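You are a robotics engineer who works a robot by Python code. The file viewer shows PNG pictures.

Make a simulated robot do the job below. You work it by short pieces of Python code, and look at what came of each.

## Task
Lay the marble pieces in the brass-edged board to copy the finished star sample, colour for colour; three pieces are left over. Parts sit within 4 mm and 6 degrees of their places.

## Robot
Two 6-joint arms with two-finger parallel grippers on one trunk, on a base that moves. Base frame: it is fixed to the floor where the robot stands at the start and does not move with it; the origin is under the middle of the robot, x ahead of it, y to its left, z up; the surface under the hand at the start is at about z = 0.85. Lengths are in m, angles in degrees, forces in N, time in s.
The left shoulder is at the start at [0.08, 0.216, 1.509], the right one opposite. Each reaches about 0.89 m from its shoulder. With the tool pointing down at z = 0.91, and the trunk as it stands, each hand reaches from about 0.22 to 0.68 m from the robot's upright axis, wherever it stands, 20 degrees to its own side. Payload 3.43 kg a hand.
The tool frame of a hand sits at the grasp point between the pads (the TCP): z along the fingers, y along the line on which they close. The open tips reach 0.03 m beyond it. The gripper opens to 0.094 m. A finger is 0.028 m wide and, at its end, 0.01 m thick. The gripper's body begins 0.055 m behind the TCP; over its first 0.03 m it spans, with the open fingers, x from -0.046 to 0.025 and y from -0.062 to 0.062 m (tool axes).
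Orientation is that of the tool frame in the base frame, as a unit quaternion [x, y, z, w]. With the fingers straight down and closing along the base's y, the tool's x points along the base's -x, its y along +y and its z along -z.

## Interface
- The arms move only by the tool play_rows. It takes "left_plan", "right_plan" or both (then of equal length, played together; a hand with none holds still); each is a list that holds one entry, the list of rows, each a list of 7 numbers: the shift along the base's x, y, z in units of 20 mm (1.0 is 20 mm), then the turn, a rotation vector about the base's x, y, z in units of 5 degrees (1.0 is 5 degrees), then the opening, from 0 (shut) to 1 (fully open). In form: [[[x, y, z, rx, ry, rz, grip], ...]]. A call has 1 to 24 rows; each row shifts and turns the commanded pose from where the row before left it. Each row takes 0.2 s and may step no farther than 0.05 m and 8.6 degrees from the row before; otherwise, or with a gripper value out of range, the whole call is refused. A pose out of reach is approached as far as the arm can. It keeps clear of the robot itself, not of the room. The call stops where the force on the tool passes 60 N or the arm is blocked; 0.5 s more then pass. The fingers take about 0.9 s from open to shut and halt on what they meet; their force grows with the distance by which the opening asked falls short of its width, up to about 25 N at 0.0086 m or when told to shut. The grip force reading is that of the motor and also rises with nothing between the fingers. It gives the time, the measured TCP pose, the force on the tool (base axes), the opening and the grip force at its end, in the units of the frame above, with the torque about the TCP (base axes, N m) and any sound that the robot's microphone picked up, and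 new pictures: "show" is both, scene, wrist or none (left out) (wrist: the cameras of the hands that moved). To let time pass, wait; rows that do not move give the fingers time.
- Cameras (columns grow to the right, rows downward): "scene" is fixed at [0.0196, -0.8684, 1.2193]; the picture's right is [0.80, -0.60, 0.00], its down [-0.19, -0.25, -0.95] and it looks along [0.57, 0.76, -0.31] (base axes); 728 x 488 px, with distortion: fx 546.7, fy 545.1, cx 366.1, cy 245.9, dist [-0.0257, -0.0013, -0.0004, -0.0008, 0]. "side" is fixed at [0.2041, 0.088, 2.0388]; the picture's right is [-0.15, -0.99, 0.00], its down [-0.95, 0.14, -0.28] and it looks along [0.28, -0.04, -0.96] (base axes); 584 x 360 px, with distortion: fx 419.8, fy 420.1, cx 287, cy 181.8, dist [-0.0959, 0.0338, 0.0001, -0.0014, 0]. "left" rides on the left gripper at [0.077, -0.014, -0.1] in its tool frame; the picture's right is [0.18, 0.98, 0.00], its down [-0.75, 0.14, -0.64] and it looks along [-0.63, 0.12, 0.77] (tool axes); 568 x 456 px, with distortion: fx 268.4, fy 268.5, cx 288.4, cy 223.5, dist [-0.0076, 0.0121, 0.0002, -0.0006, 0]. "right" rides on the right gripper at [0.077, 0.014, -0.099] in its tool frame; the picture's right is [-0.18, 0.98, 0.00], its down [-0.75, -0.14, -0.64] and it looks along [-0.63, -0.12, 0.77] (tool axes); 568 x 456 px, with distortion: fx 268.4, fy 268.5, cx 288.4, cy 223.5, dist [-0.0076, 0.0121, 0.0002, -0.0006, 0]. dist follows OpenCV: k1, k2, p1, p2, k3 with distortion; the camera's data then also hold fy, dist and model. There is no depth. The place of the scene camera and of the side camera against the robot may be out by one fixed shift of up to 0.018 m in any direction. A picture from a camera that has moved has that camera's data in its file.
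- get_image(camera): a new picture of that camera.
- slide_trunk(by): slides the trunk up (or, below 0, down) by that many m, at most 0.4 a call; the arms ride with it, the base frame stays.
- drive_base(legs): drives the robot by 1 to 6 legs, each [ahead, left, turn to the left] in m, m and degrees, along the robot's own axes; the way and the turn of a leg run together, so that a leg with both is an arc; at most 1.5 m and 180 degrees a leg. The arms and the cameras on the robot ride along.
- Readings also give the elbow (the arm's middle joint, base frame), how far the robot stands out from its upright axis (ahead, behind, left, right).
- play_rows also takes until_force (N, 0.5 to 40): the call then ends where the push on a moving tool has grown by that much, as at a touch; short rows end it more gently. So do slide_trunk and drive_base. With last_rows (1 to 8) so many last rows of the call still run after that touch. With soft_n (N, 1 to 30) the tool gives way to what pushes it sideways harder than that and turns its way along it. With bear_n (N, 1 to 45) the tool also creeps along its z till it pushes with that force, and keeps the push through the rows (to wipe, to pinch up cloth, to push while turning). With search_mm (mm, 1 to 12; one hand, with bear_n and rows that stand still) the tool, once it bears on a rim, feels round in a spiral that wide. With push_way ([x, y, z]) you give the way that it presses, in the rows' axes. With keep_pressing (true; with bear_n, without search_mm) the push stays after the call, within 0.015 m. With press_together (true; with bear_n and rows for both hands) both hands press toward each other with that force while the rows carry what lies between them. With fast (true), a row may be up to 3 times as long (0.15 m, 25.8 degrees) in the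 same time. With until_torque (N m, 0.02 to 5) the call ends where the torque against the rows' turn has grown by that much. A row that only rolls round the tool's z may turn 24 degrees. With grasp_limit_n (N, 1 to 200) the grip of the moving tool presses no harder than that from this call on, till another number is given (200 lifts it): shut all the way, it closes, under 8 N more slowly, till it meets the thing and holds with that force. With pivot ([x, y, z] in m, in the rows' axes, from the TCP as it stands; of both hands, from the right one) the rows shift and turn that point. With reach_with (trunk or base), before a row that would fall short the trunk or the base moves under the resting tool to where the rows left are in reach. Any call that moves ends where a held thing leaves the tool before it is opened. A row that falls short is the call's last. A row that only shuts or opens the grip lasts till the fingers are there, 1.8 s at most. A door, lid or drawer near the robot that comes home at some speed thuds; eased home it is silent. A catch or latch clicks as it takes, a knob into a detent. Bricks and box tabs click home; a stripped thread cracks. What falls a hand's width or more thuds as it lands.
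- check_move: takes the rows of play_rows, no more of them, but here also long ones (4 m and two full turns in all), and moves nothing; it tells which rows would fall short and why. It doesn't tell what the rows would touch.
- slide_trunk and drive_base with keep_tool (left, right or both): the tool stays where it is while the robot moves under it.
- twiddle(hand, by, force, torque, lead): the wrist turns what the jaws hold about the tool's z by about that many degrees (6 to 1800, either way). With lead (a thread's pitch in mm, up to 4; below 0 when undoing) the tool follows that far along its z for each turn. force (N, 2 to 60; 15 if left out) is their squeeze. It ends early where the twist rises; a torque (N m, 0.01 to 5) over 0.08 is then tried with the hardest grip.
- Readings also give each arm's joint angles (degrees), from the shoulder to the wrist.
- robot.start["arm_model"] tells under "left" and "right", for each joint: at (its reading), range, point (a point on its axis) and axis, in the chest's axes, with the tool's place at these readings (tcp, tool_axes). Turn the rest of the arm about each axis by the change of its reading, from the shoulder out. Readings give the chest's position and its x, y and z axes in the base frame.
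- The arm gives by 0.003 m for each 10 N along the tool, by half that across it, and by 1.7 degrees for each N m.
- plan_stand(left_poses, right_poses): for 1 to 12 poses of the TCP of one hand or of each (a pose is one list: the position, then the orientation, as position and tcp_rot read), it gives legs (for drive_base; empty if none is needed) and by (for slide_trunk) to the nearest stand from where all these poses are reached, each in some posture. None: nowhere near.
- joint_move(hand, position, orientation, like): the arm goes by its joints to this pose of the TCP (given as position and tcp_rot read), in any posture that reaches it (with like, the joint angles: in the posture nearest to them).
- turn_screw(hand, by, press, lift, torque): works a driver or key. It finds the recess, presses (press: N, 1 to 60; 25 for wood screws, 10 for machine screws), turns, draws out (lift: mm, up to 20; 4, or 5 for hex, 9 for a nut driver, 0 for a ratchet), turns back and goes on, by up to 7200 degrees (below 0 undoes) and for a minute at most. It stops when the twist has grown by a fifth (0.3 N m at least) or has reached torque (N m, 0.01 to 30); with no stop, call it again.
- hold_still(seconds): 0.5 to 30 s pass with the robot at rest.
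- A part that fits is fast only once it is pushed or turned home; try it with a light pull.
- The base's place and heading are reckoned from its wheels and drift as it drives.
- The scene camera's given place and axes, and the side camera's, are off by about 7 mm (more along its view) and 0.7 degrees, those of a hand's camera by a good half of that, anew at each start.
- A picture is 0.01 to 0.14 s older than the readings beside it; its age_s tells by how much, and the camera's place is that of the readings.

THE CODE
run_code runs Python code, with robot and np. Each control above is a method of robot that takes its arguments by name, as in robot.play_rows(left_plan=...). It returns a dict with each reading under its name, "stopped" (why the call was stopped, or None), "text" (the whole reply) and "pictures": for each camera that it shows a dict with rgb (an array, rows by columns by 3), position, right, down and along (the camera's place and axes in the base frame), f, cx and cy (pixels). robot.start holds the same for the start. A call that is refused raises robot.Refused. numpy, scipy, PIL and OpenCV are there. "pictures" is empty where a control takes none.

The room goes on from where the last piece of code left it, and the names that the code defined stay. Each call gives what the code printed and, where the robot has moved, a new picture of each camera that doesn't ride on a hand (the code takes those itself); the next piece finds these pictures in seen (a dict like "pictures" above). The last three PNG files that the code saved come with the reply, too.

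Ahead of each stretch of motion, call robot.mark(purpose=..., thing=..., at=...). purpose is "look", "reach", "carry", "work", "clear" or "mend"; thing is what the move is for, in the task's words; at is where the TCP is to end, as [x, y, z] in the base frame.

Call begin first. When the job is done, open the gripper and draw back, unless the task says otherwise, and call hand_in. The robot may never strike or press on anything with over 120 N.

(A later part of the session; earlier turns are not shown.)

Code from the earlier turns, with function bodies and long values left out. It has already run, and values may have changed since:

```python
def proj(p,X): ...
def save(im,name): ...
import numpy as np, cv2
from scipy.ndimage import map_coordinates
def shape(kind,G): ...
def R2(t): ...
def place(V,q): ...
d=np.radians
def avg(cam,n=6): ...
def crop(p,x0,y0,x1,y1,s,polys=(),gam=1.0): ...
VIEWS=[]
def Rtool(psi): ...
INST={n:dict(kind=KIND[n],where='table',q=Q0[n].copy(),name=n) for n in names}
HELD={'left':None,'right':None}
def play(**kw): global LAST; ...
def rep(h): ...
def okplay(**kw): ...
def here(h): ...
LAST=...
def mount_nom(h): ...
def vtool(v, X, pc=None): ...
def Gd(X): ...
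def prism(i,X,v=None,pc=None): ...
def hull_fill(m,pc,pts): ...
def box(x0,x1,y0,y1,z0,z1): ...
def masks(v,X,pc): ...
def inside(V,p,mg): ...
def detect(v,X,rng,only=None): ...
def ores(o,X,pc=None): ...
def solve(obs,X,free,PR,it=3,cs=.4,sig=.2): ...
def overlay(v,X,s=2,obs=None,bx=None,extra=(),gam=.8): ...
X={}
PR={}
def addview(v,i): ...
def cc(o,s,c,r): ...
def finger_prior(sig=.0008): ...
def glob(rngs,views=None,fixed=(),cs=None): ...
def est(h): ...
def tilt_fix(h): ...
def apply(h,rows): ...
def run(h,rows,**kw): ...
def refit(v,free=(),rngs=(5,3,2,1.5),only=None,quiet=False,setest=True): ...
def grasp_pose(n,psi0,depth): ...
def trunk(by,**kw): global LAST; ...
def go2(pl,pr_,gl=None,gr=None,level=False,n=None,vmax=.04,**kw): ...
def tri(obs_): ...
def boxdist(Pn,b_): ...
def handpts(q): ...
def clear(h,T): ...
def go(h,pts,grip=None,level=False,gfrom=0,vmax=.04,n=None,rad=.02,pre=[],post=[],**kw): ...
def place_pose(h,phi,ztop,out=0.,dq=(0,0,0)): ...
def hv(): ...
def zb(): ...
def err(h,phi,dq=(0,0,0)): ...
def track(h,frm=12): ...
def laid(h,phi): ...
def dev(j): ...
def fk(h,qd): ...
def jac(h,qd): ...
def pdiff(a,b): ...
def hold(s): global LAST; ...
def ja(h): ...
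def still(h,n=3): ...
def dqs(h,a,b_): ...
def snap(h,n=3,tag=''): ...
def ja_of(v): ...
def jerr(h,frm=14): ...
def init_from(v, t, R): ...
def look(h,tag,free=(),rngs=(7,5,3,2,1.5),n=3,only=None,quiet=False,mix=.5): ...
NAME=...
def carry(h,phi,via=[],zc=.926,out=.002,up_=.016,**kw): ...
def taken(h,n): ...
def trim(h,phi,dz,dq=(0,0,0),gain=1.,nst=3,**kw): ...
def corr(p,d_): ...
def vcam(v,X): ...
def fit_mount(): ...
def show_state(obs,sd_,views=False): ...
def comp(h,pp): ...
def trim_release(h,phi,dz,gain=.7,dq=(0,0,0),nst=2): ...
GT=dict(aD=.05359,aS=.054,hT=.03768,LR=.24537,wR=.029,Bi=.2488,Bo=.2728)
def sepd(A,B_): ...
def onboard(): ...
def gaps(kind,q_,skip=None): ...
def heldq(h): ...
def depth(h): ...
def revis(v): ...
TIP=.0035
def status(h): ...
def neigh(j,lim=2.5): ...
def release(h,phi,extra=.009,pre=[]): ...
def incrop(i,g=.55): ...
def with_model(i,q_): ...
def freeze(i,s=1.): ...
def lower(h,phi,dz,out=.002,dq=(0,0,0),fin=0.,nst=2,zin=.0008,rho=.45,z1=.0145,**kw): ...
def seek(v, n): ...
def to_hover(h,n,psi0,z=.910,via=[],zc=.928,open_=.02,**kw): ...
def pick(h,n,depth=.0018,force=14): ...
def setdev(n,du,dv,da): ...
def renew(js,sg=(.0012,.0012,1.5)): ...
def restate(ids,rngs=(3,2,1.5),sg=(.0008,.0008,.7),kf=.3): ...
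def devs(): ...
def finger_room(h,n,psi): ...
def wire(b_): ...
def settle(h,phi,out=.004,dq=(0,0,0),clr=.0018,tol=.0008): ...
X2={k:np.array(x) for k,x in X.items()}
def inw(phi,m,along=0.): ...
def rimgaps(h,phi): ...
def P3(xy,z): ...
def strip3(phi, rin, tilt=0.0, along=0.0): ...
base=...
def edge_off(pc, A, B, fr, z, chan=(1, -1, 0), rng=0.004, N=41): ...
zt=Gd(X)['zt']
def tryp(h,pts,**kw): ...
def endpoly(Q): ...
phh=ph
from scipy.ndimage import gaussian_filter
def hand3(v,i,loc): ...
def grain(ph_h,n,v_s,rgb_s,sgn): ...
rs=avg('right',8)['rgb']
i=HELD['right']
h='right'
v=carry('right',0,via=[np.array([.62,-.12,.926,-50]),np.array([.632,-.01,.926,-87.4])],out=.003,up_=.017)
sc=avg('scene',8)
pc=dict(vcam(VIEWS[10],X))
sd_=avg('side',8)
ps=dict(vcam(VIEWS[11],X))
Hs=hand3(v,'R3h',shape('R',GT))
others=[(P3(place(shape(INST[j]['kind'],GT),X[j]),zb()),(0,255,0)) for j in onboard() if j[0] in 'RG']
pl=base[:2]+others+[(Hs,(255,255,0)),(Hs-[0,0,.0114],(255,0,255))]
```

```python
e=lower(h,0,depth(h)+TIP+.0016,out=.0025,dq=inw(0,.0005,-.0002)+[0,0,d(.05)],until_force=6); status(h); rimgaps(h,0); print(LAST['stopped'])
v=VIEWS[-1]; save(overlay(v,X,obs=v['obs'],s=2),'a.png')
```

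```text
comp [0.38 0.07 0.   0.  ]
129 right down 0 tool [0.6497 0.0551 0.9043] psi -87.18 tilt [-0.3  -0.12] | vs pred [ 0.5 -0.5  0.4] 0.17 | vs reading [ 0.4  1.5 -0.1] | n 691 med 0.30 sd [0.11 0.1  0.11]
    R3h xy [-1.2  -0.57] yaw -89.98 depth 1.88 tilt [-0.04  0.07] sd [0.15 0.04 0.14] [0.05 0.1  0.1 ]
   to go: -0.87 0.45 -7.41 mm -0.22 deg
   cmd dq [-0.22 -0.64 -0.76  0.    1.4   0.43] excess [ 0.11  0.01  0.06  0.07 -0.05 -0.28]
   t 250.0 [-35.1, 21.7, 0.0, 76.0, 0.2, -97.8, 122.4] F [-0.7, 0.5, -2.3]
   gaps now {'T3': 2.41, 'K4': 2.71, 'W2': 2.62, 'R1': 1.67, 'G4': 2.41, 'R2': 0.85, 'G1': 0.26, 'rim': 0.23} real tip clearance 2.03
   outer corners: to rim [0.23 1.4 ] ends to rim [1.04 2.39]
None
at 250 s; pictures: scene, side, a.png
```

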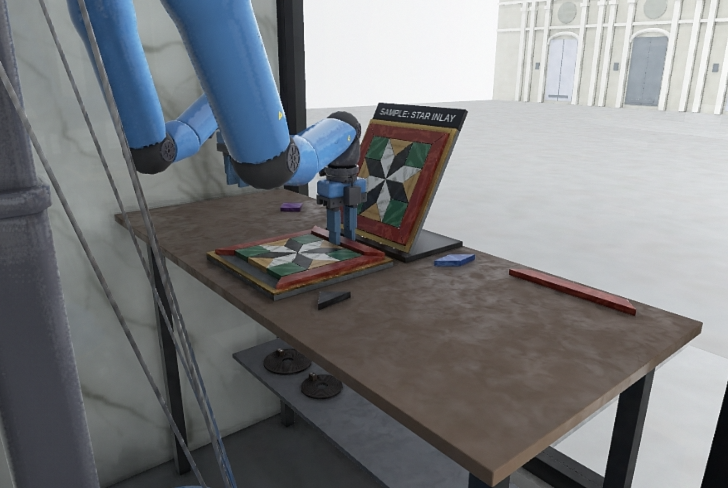

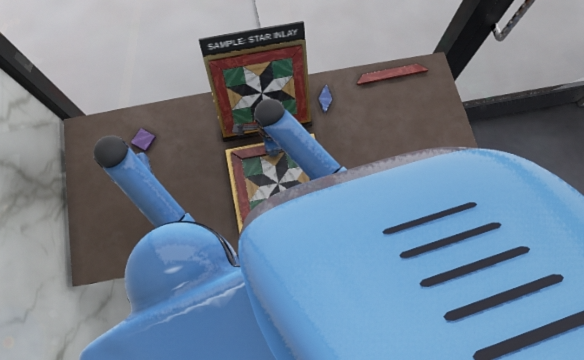

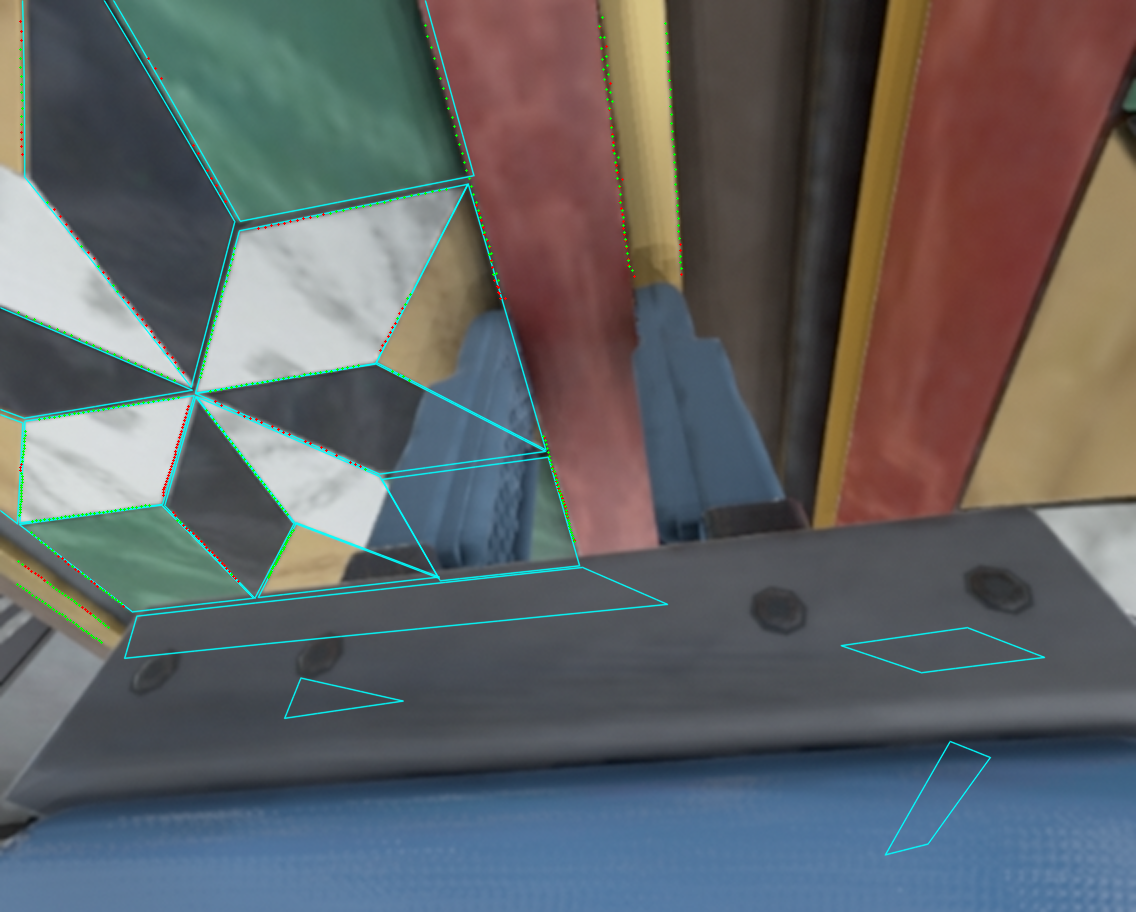

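```python
e=trim(h,0,depth(h)+TIP+.0014,dq=inw(0,.0008,-.0002),gain=.8,nst=2); status(h); rimgaps(h,0)
v=VIEWS[-1]; save(overlay(v,X,obs=v['obs'],s=2),'a.png')
save(np.hstack([crop(VIEWS[-2]['p'],200,0,350,290,4),crop(v['p'],200,0,350,290,4)]),'b.png')
```

```text
130 right trim 0 tool [0.6487 0.0555 0.9039] psi -87.63 tilt [-0.34 -0.09] | vs pred [-0.   0.1  0.1] -0.23 | vs reading [-0.2  2.1  0.1] | n 706 med 0.26 sd [0.11 0.1  0.12]
    R3h xy [-1.2  -0.47] yaw -90.06 depth 2.02 tilt [-0.05  0.09] sd [0.15 0.04 0.13] [0.05 0.1  0.1 ]
   to go: -0.30 0.01 -7.15 mm 0.26 deg
   cmd dq [-0.1  -0.1   0.06  0.    0.04  0.32] excess [ 0.01  0.01 -0.    0.04 -0.02  0.23]
   t 250.9 [-35.3, 21.6, 0.0, 76.1, 0.2, -97.8, 122.9] F [0.4, -0.6, -1.6]
   gaps now {'T3': 1.3, 'K4': 1.51, 'W2': 2.13, 'R1': 0.55, 'G4': 0.87, 'R2': 0.62, 'G1': 0.25, 'rim': 1.1} real tip clearance 1.63
   outer corners: to rim [2.23 1.1 ] ends to rim [1.39 2.04]
at 251 s; pictures: scene, side, a.png, b.png
```

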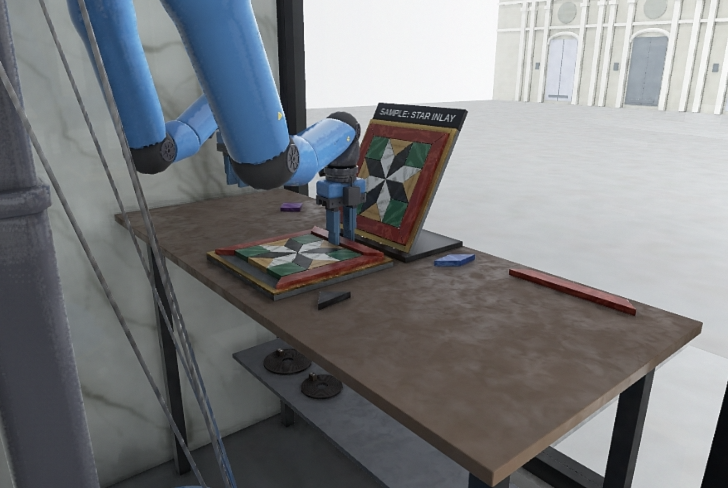

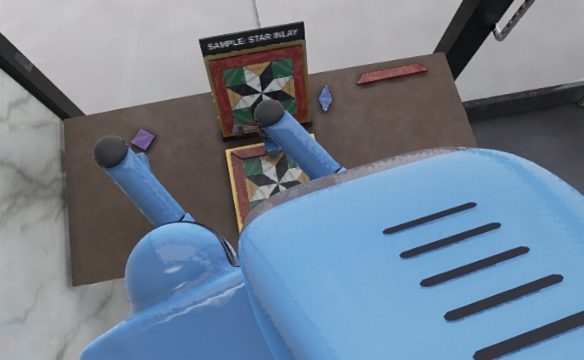

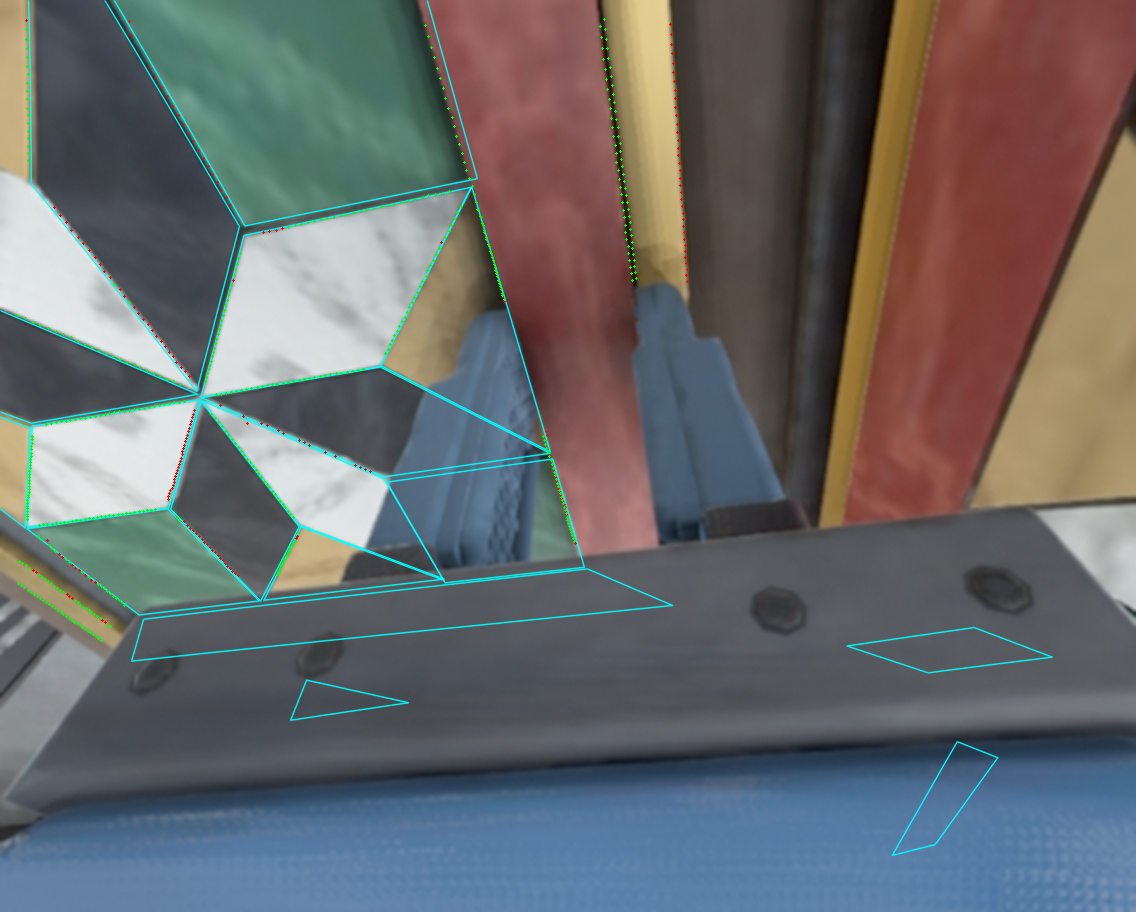

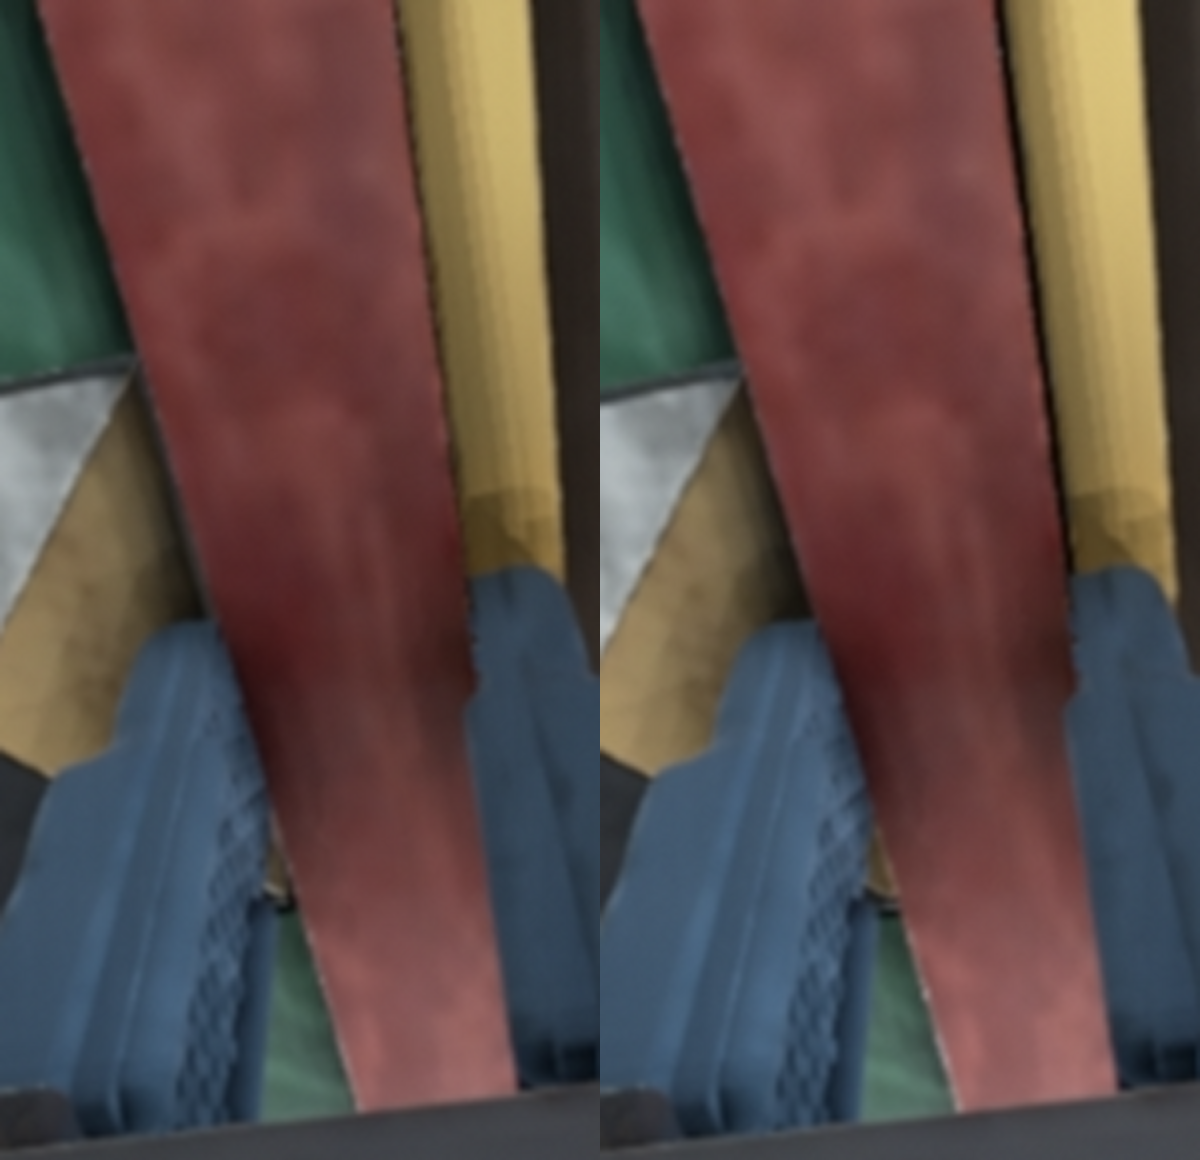

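```python
v=release(h,0); devs(); ja(h)
save(overlay(v,X,obs=v['obs'],s=2),'a.png')
sc=avg('scene',8); pc=dict(vcam(VIEWS[10],X)); pc['rgb']=sc['rgb']
others=[(P3(place(shape(INST[j]['kind'],GT),X[j]),zb()),(0,255,0)) for j in onboard() if j[0] in 'R']
save(np.vstack([crop(pc,300,215,400,275,12,[],gam=.7),crop(pc,300,215,400,275,12,base[:1]+others,gam=.7)]),'b.png')
```

```text
by hand [-0.71 -0.41 -0.27]
131 right let go R3b tool [0.6487 0.0553 0.9037] psi -87.66 tilt [-0.25 -0.1 ] | vs pred [-0.1 -0.2 -0.2] -0.03 | vs reading [-0.5  1.8  0.2] | n 612 med 0.27 sd [0.14 0.17 0.13]
after [-0.6  -0.41 -0.39]
W2@22 (-1.2,-0.5) 0.4°; K3@67 (-0.2,1.1) 0.2°; W1@112 (1.0,0.5) 0.4°; K1@157 (1.1,0.3) 0.6°; W3@202 (0.5,0.1) -0.3°; K2@247 (0.1,0.1) -0.0°; W4@292 (-0.3,0.2) 0.3°; K4@337 (-0.7,0.6) 0.2°; G1@45 (-0.6,0.7) -0.2°; G2@135 (0.1,0.1) -0.2°; G3@225 (0.2,0.7) 0.2°; G4@315 (-1.0,-0.7) 0.1°; T3@0 (-1.8,0.6) 0.3°; T4@90 (0.1,0.7) 0.9°; T2@180 (0.2,-0.6) -0.5°; T1@270 (0.9,1.1) 0.4°; R3@0 (-0.6,-0.4) -0.4°; R2@90 (0.3,-0.2) 0.0°; R1@270 (0.0,-1.4) 0.2°
   t 251.9 [-35.3, 21.7, 0.0, 75.9, 0.2, -97.7, 122.9] F [0.3, -0.6, 0.5]
at 252 s; pictures: scene, side, a.png, b.png
```

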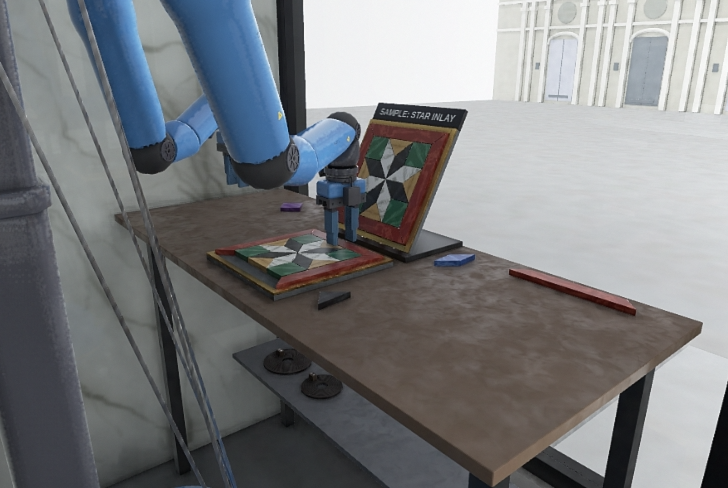

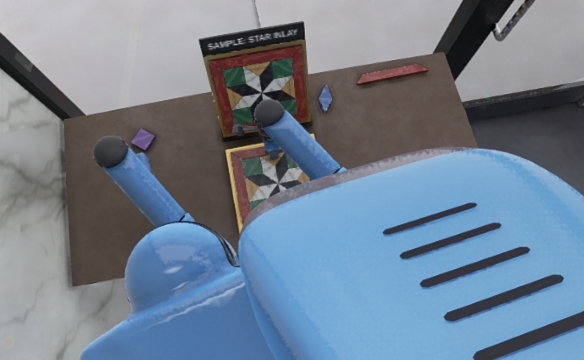

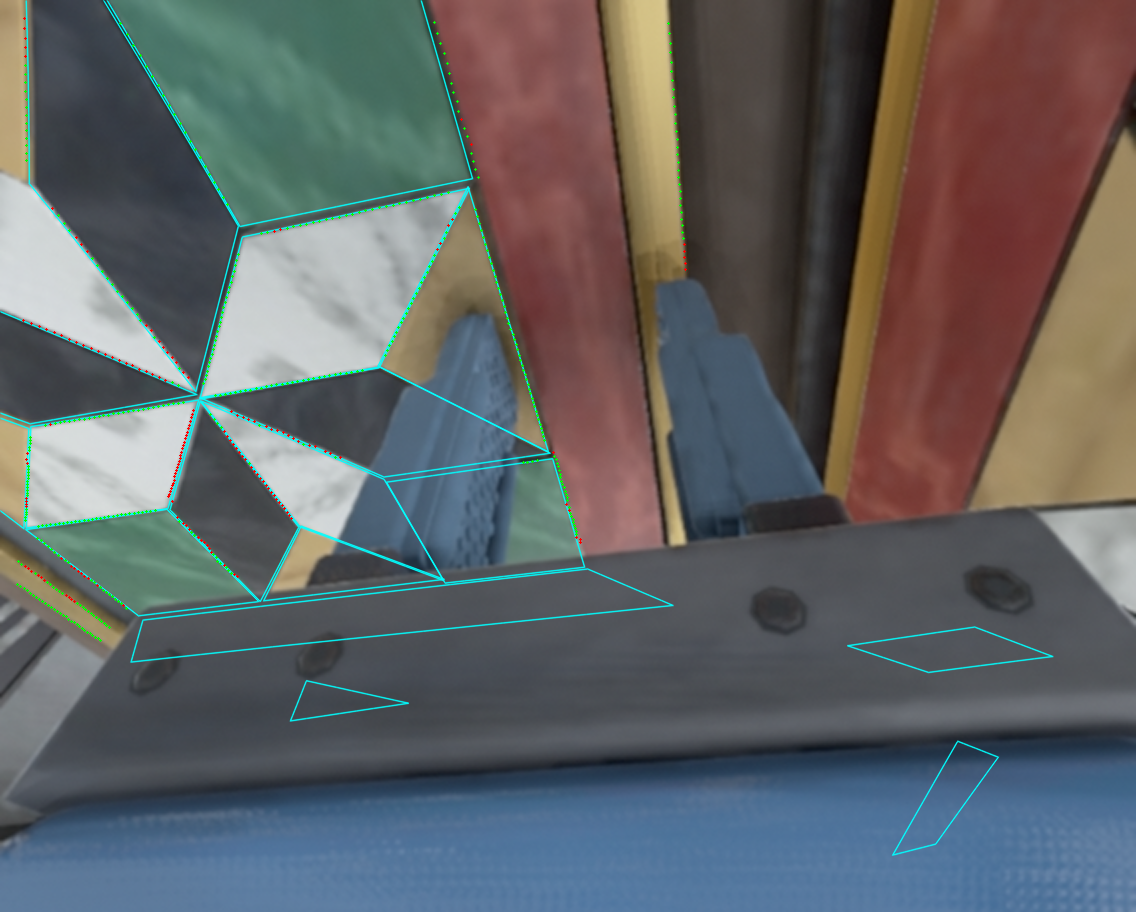

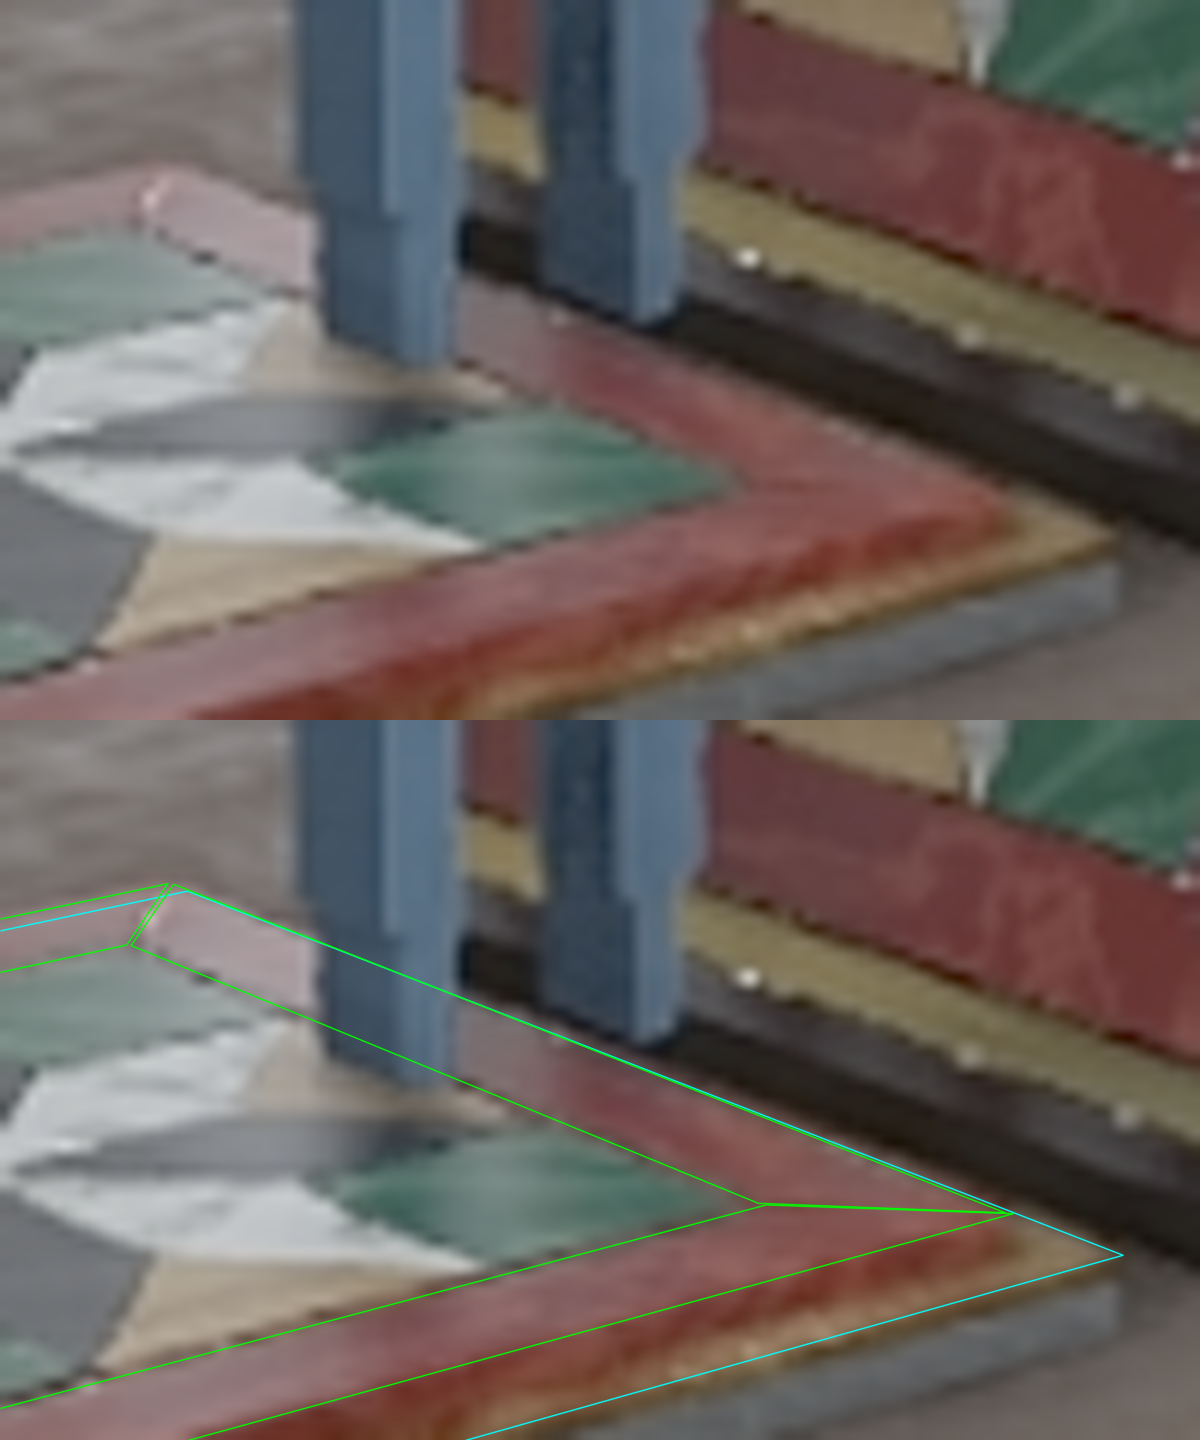

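```python
X['R4'][:2]=X2['R4'][:2]-[0,.0006]; X['R4'][2]=X2['R4'][2]
gp=grasp_pose('R4',-86,.0015); e=est('right'); print(gp,LAST.get('chest') or [k for k in LAST if 'chest' in k], est('left'))
robot.mark(purpose='reach',thing=NAME['R'],at=gp[:3].tolist())
DT=.065
go('right',[np.r_[e[0]-.003,e[1],.928,e[3]],np.array([.635,-.06,.938,-87.4]),np.array([.67,-.25,.958,-87]),np.r_[gp[:2],.910+DT,gp[3]]],grip=(.029+.02)/.094,gfrom=4,rad=.06,level=True)
ja('right'); print(LAST['stopped'],[ (k,LAST[k]) for k in LAST if 'chest' in k or 'elbow' in k], LAST['left_position'] if 'left_position' in LAST else list(LAST))
if not LAST['stopped']:
    v_hi=look('right','high R4',[],quiet=False)
    trunk(-DT); ja('right'); print([ (k,LAST[k]) for k in LAST if 'chest' in k or 'elbow' in k])
    v=look('right','over R4',[])
    save(overlay(v_hi,X,obs=v_hi['obs'],s=2),'b.png'); save(overlay(v,X,obs=v['obs'],s=2),'a.png')
```

```text
[  0.8552816   -0.3653839    0.88764025 -85.84122819] ['chest position', 'chest axes'] [ 0.58   0.42   0.972 10.   ]
   t 256.0 [13.0, 51.0, 0.0, 37.1, 0.2, -88.2, 73.0] F [0.5, -1.3, -0.7]
None [('left_elbow', [0.3275, 0.2549, 1.0738]), ('right_elbow', [0.5486, -0.2946, 1.2269]), ('chest position', [0.1698, -0.0111, 1.4256]), ('chest axes', [[1.0, -0.0027, -0.0003], [0.0027, 1.0, 0.0], [0.0003, 0.0, 1.0]])] [0.5824, 0.4219, 0.9714]
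132 right high R4 tool [ 0.8528 -0.3661  0.9735] psi -86.20 tilt [-0.08  0.24] | vs pred [-2.5 -0.7 -1.5] -0.35 | vs reading [-0.8  0.8  0.3] | n 242 med 0.12 sd [0.29 0.36 0.61]
   t 257.3 [13.0, 51.0, 0.0, 37.1, 0.2, -88.2, 73.0] F [0.3, 0.1, 0.6]
[('left_elbow', [0.329, 0.2543, 1.008]), ('right_elbow', [0.5451, -0.2975, 1.164]), ('chest position', [0.1701, -0.0114, 1.3621]), ('chest axes', [[1.0, -0.0027, -0.0002], [0.0027, 1.0, 0.0], [0.0002, 0.0, 1.0]])]
133 right over R4 tool [ 0.853  -0.3659  0.909 ] psi -86.26 tilt [-0.02  0.22] | vs pred [0.2 0.2 0.5] -0.07 | vs reading [-1.   1.6 -0.3] | n 208 med 0.13 sd [0.24 0.59 0.54]
at 257 s; pictures: scene, side, b.png, a.png
```

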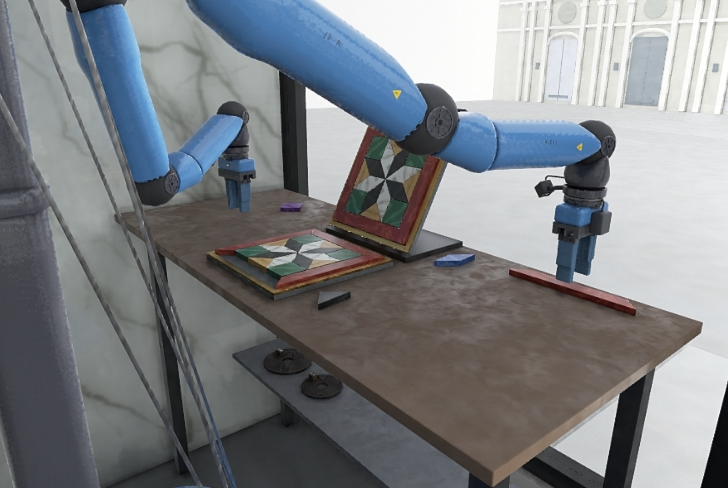

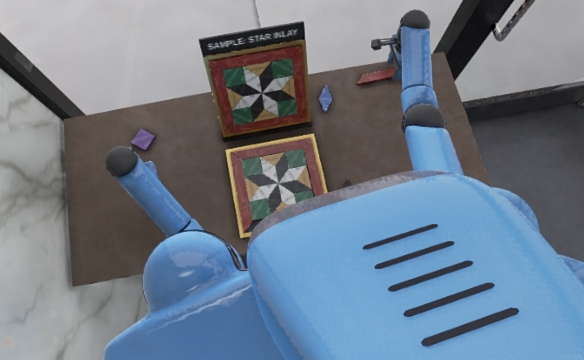

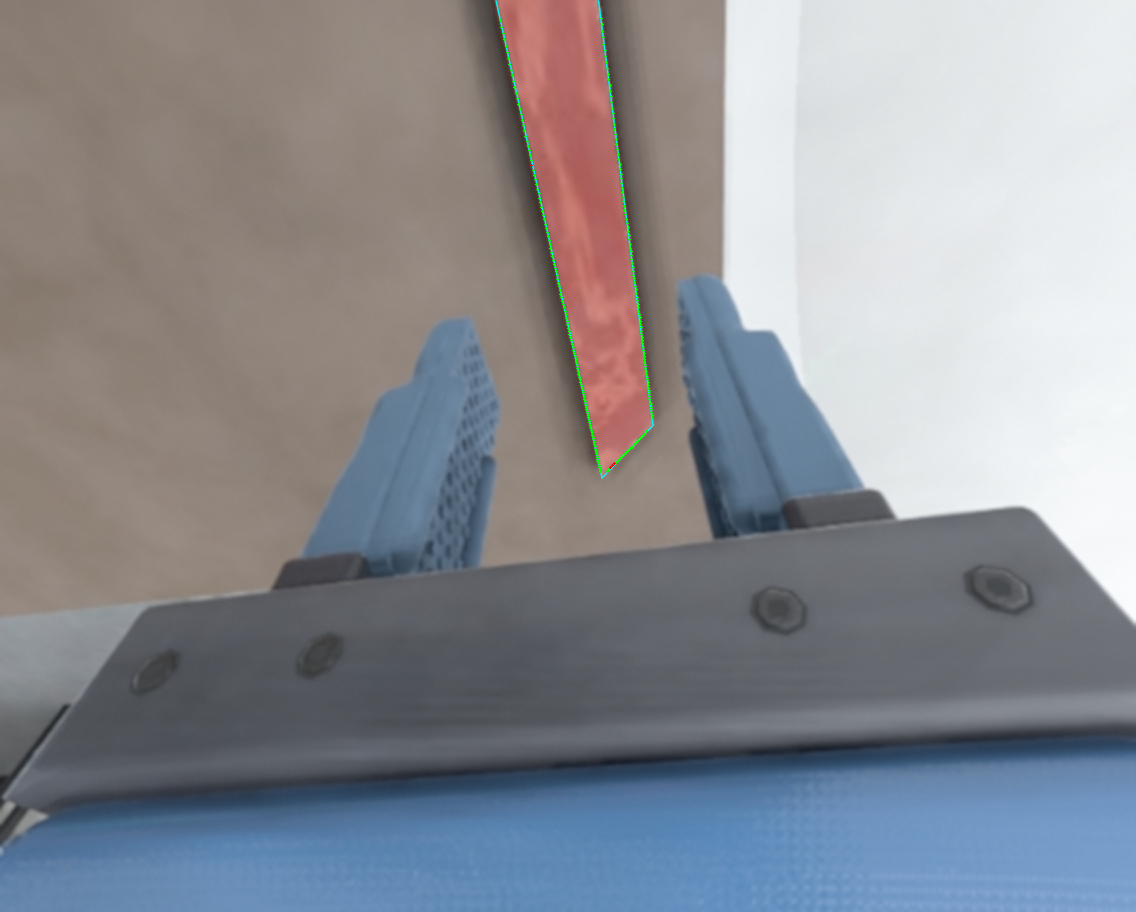

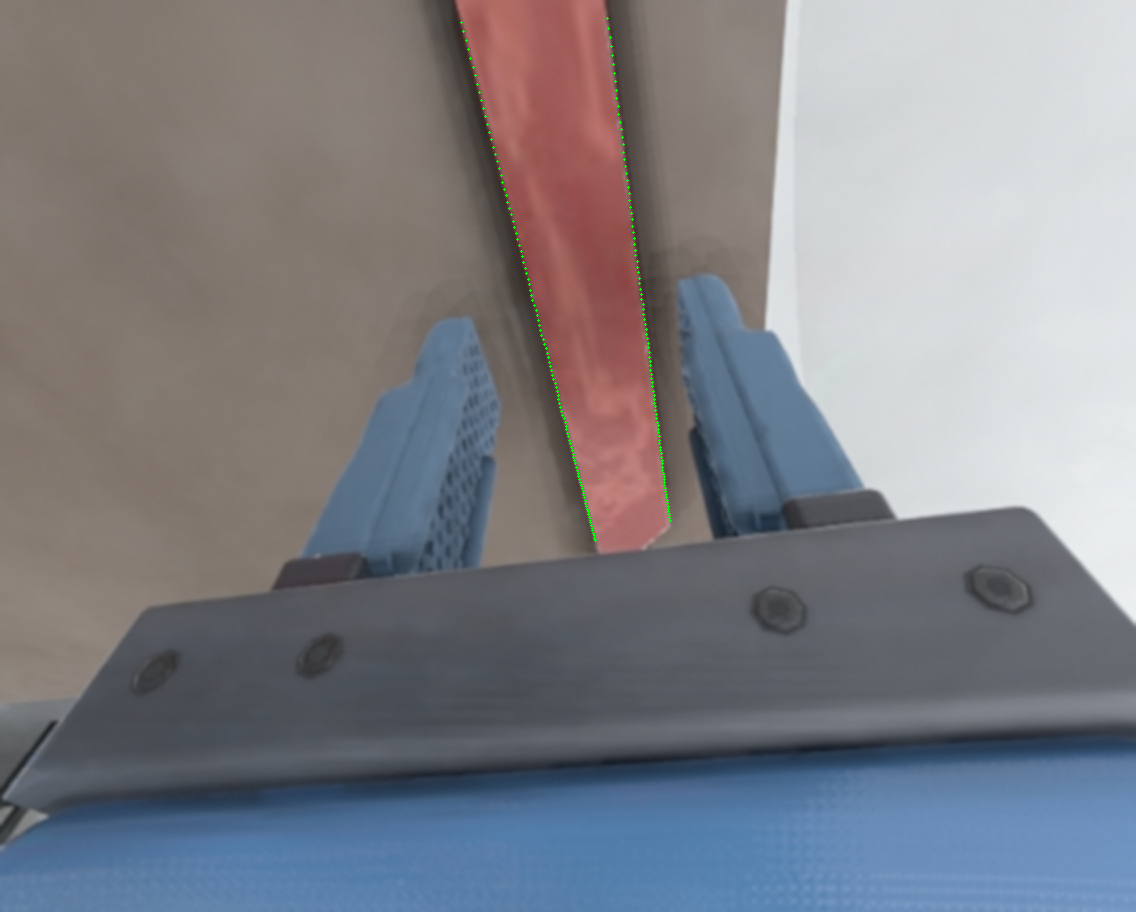

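```python
vh=v; phh=dict(vcam(v,X)); phh['rgb']=avg('right',8)['rgb']; Q=place(shape('R',GT),X['R4']); print(Q)
sc3=avg('scene',8); sd3=avg('side',8)
ph2=dict(vcam(v_hi,X)); ph2['rgb']=v_hi['p']['rgb']
print('hi mitre',edge_off(ph2,Q[2],Q[3],np.linspace(.3,.8,10),zt,rng=.005),'sides',edge_off(ph2,Q[1],Q[2],np.linspace(.7,.9,10),zt,rng=.004),edge_off(ph2,Q[3],Q[0],np.linspace(.05,.2,10),zt,rng=.004))
print('lo mitre',edge_off(phh,Q[2],Q[3],np.linspace(.8,.9,10),zt,rng=.004))
ep=np.array([Q[2]+(Q[1]-Q[2])*.3,Q[2],Q[3],Q[3]+(Q[0]-Q[3])*.2])
save(crop(phh,290,245,345,285,20,[(P3(ep,zt),(0,255,255))]),'b.png')
v=pick('right','R4',depth=.0013,force=18)
save(overlay(v,X,obs=v['obs'],s=2),'a.png'); ja('right')
rs=avg('right',8)['rgb']; print(grain(phh,'R4',v,rs,1))
```

```text
[[ 0.86294934 -0.27089403]
 [ 0.8319226  -0.24407349]
 [ 0.84971697 -0.48879741]
 [ 0.87653751 -0.45777067]]
hi mitre (np.float64(-0.6010708382072497), np.float64(78.49682544957744), np.float64(12.070688218136956)) sides (np.float64(-0.00816340885942228), np.float64(84.35918870369281), np.float64(9.360505958745634)) (np.float64(0.1043459525246872), np.float64(81.67522836384353), np.float64(11.01444161201746))
lo mitre (np.float64(-0.894611747325161), np.float64(66.5954258031521), np.float64(11.598255983571214))
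   by scene x 0.92 depth 1.73
134 right shut R4 tool [ 0.8564 -0.3644  0.8874] psi -85.71 tilt [ 0.22 -0.07] | vs pred [ 1.   0.9 -0.2] 0.13 | vs reading [ 1.   1.9 -0.4] | n 96 med 0.10 sd [0.7 0.7 0.7]
    R4h xy [ 0.92 -0.39] yaw 89.85 depth 1.83 tilt [-0.01 -0.06] sd [1.   0.06 0.28] [0.07 0.25 0.22]
   gap 0.0286 grip 15.0
   t 260.1 [12.8, 53.4, 0.0, 28.2, 0.0, -81.4, 72.8] F [-1.6, -0.1, 0.9]
(np.float64(0.9554151063662468), np.float64(-0.0005000000000000061))
at 260 s; pictures: scene, side, b.png, a.png, g.png
```

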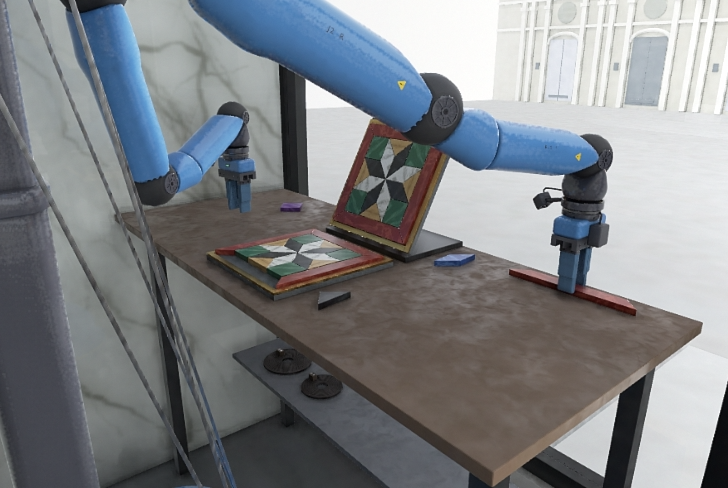

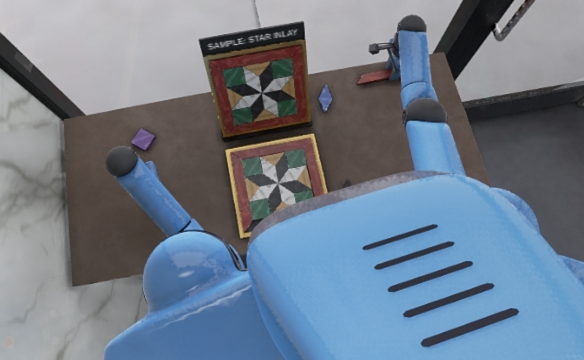

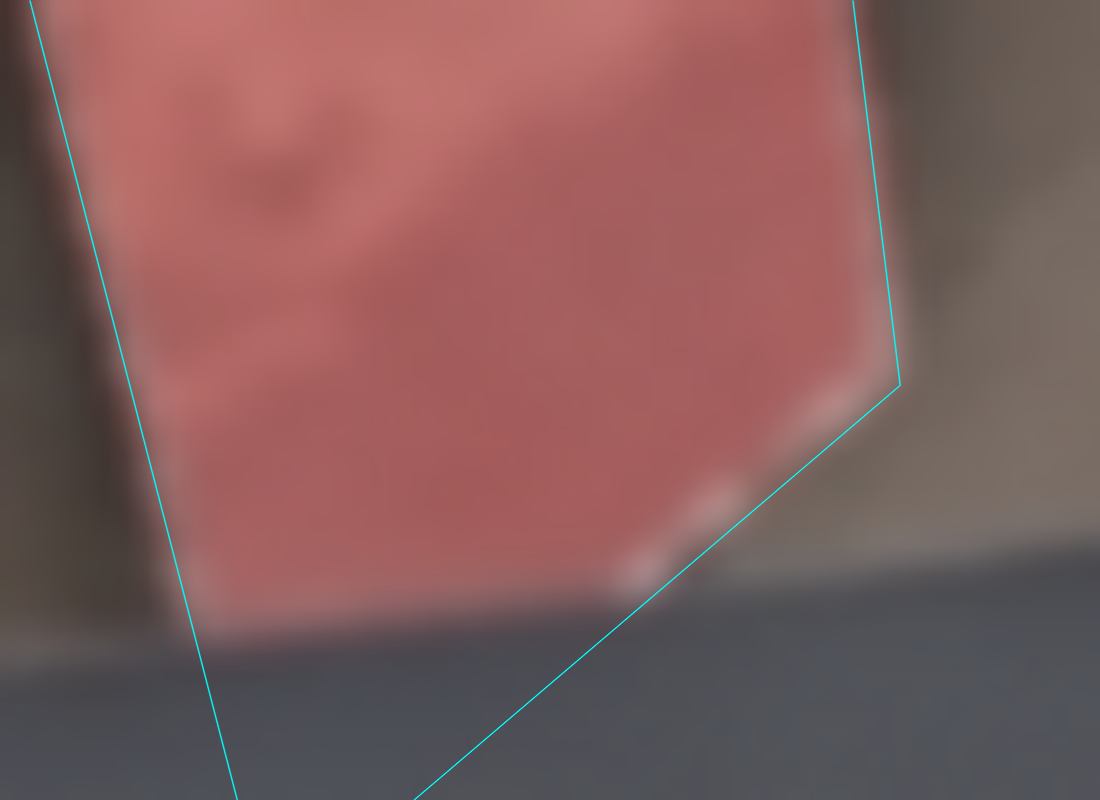

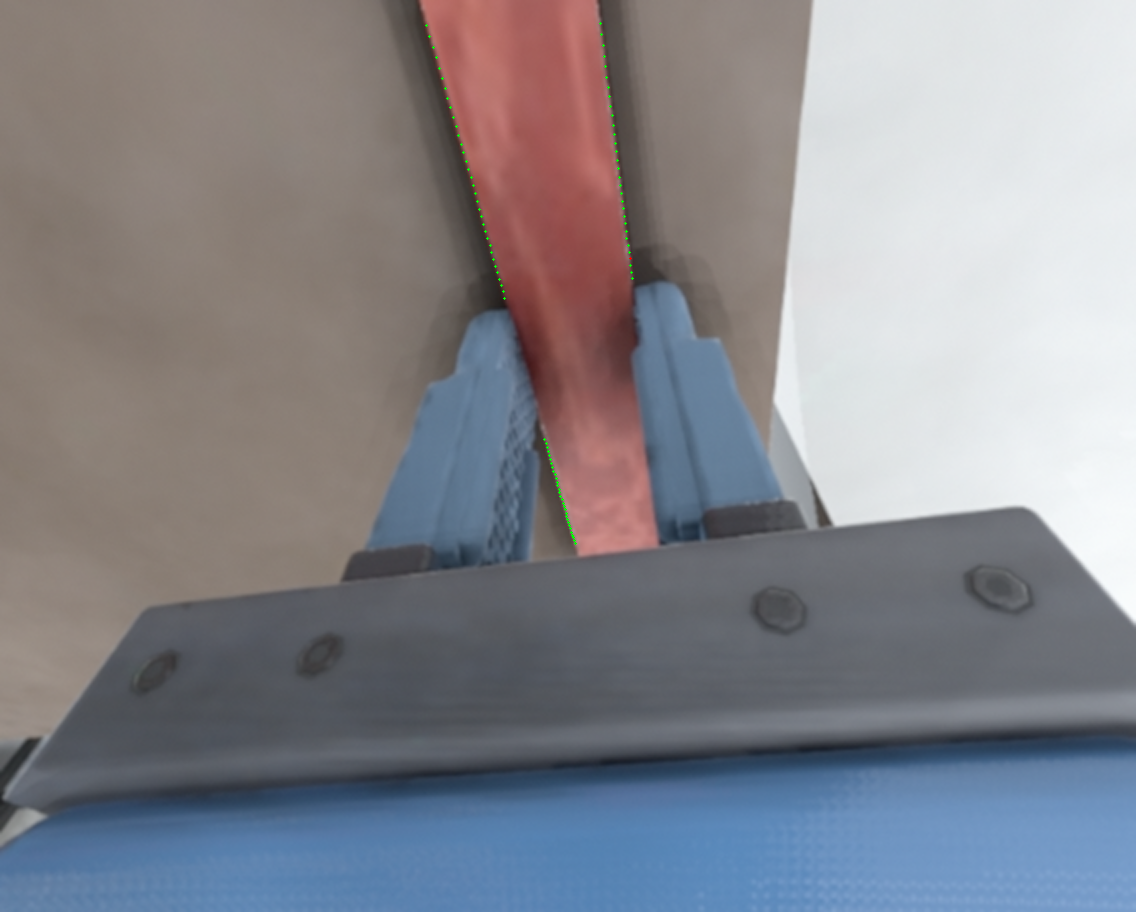

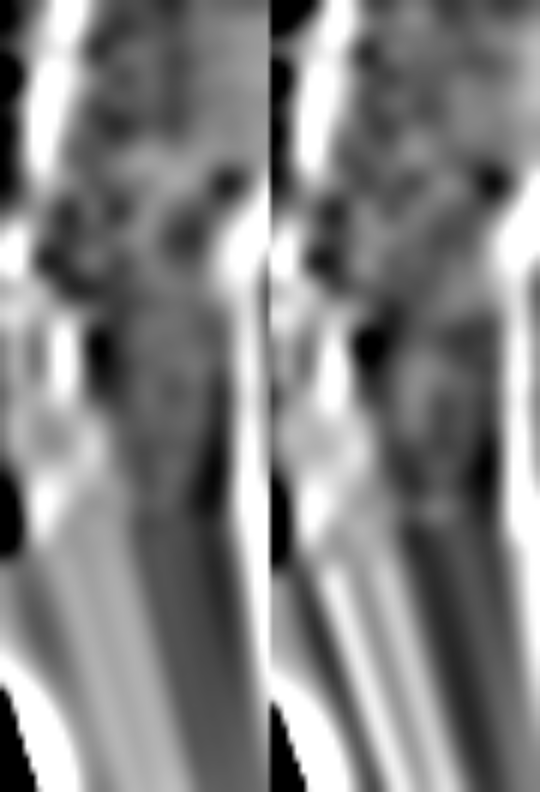

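```python
def grain2(ph_h,n,v_s,rgb_s,l0,l1,a0,a1):
    i=n+'h'; a=np.arange(a0,a1,.0005); l=np.arange(l0,l1,.0005); A_,L_=np.meshgrid(a,l)
    def samp(pc,P):
        uv=proj(pc,P); im=pc['rgb'][...,1:].astype(float).sum(2)
        g=np.log(map_coordinates(im,[uv[:,1],uv[:,0]],order=1,mode='nearest')+1).reshape(A_.shape); return gaussian_filter(g,1.5)-gaussian_filter(g,7)
    loc=np.c_[A_.ravel(),L_.ravel()]; g0=samp(ph_h,P3(place(loc,X[n]),Gd(X)['zt']))
    ps_=dict(vcam(v_s,X)); ps_['rgb']=rgb_s
    out=[(np.corrcoef(g0.ravel(),samp(ps_,hand3(v_s,i,loc+[t_,s_])).ravel())[0,1],s_,t_) for s_ in np.arange(-.004,.0041,.0002) for t_ in(-.0004,0,.0004)]
    c_,s_,t_=max(out); g1=samp(ps_,hand3(v_s,i,loc+[t_,s_]))
    save(cv2.resize(np.clip(128+np.hstack([g0,g1])*2000,0,255).astype(np.uint8),None,fx=6,fy=6),'g.png'); return c_,s_,t_
print(grain2(phh,'R4',v,rs,-.072,-.03,-.011,.006))
print(clear('right',[est('right')]))
```

```text
(np.float64(0.9432781582283308), np.float64(-0.0007999999999999986), 0)
(np.float64(0.18221562471775715), np.float64(0.6460550680190078))
at 260 s; pictures: g.png
```

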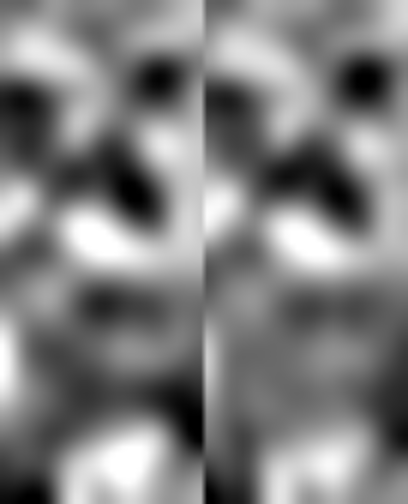

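```python
i=HELD['right']; X[i][0]=.00085; PR[i][0][0]=.00085; h='right'
robot.mark(purpose='carry',thing=NAME['R'],at=place_pose(h,180,zb())[:3].tolist())
trunk(DT); ja(h); print(LAST['chest position'],LAST[h+'_finger_gap'])
if not LAST['stopped']:
    pp=place_pose(h,180,zb()+.017,out=.003); print(pp)
    go(h,[np.array([.60,-.20,.94,-87]),np.r_[pp[0]+.005,pp[1]-.03,.926,pp[3]],np.r_[pp[:2],.923,pp[3]],pp],rad=.05,level=True,post=still(h,2))
    v=look(h,'over 180',['R4']*0+[HELD[h]]); err(h,180); ja(h); status(h); rimgaps(h,180)
    save(overlay(v,X,obs=v['obs'],s=2),'a.png')
```

```text
t 261.5 [12.8, 53.6, 0.0, 27.7, 0.0, -81.1, 72.7] F [-0.5, 0.6, -2.2]
[0.1704, -0.0111, 1.4261] 0.0286
[  0.4284985    0.04790908   0.91397607 -87.27543692]
135 right over 180 tool [0.4279 0.048  0.9141] psi -87.45 tilt [-0.01 -0.05] | vs pred [-0.6  0.1  0.1] -0.17 | vs reading [ 0.5 -0.1 -0.1] | n 530 med 0.28 sd [0.14 0.14 0.12]
    R4h xy [ 0.85 -0.31] yaw 89.89 depth 1.81 tilt [-0.   -0.04] sd [0.15 0.05 0.14] [0.06 0.1  0.1 ]
   to go: 3.53 0.08 -17.12 mm 0.13 deg
   t 265.7 [-57.0, -4.0, 0.0, 110.8, 0.1, -106.9, 144.1] F [0.3, 0.0, -1.9]
   gaps now {'T2': 4.54, 'W3': 5.71, 'G3': 4.75, 'G2': 4.42, 'R1': 4.87, 'R2': 3.31, 'rim': -2.81} real tip clearance 11.81
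   outer corners: to rim [-2.24 -2.81] ends to rim [1.62 1.81]
at 266 s; pictures: scene, side, a.png
```

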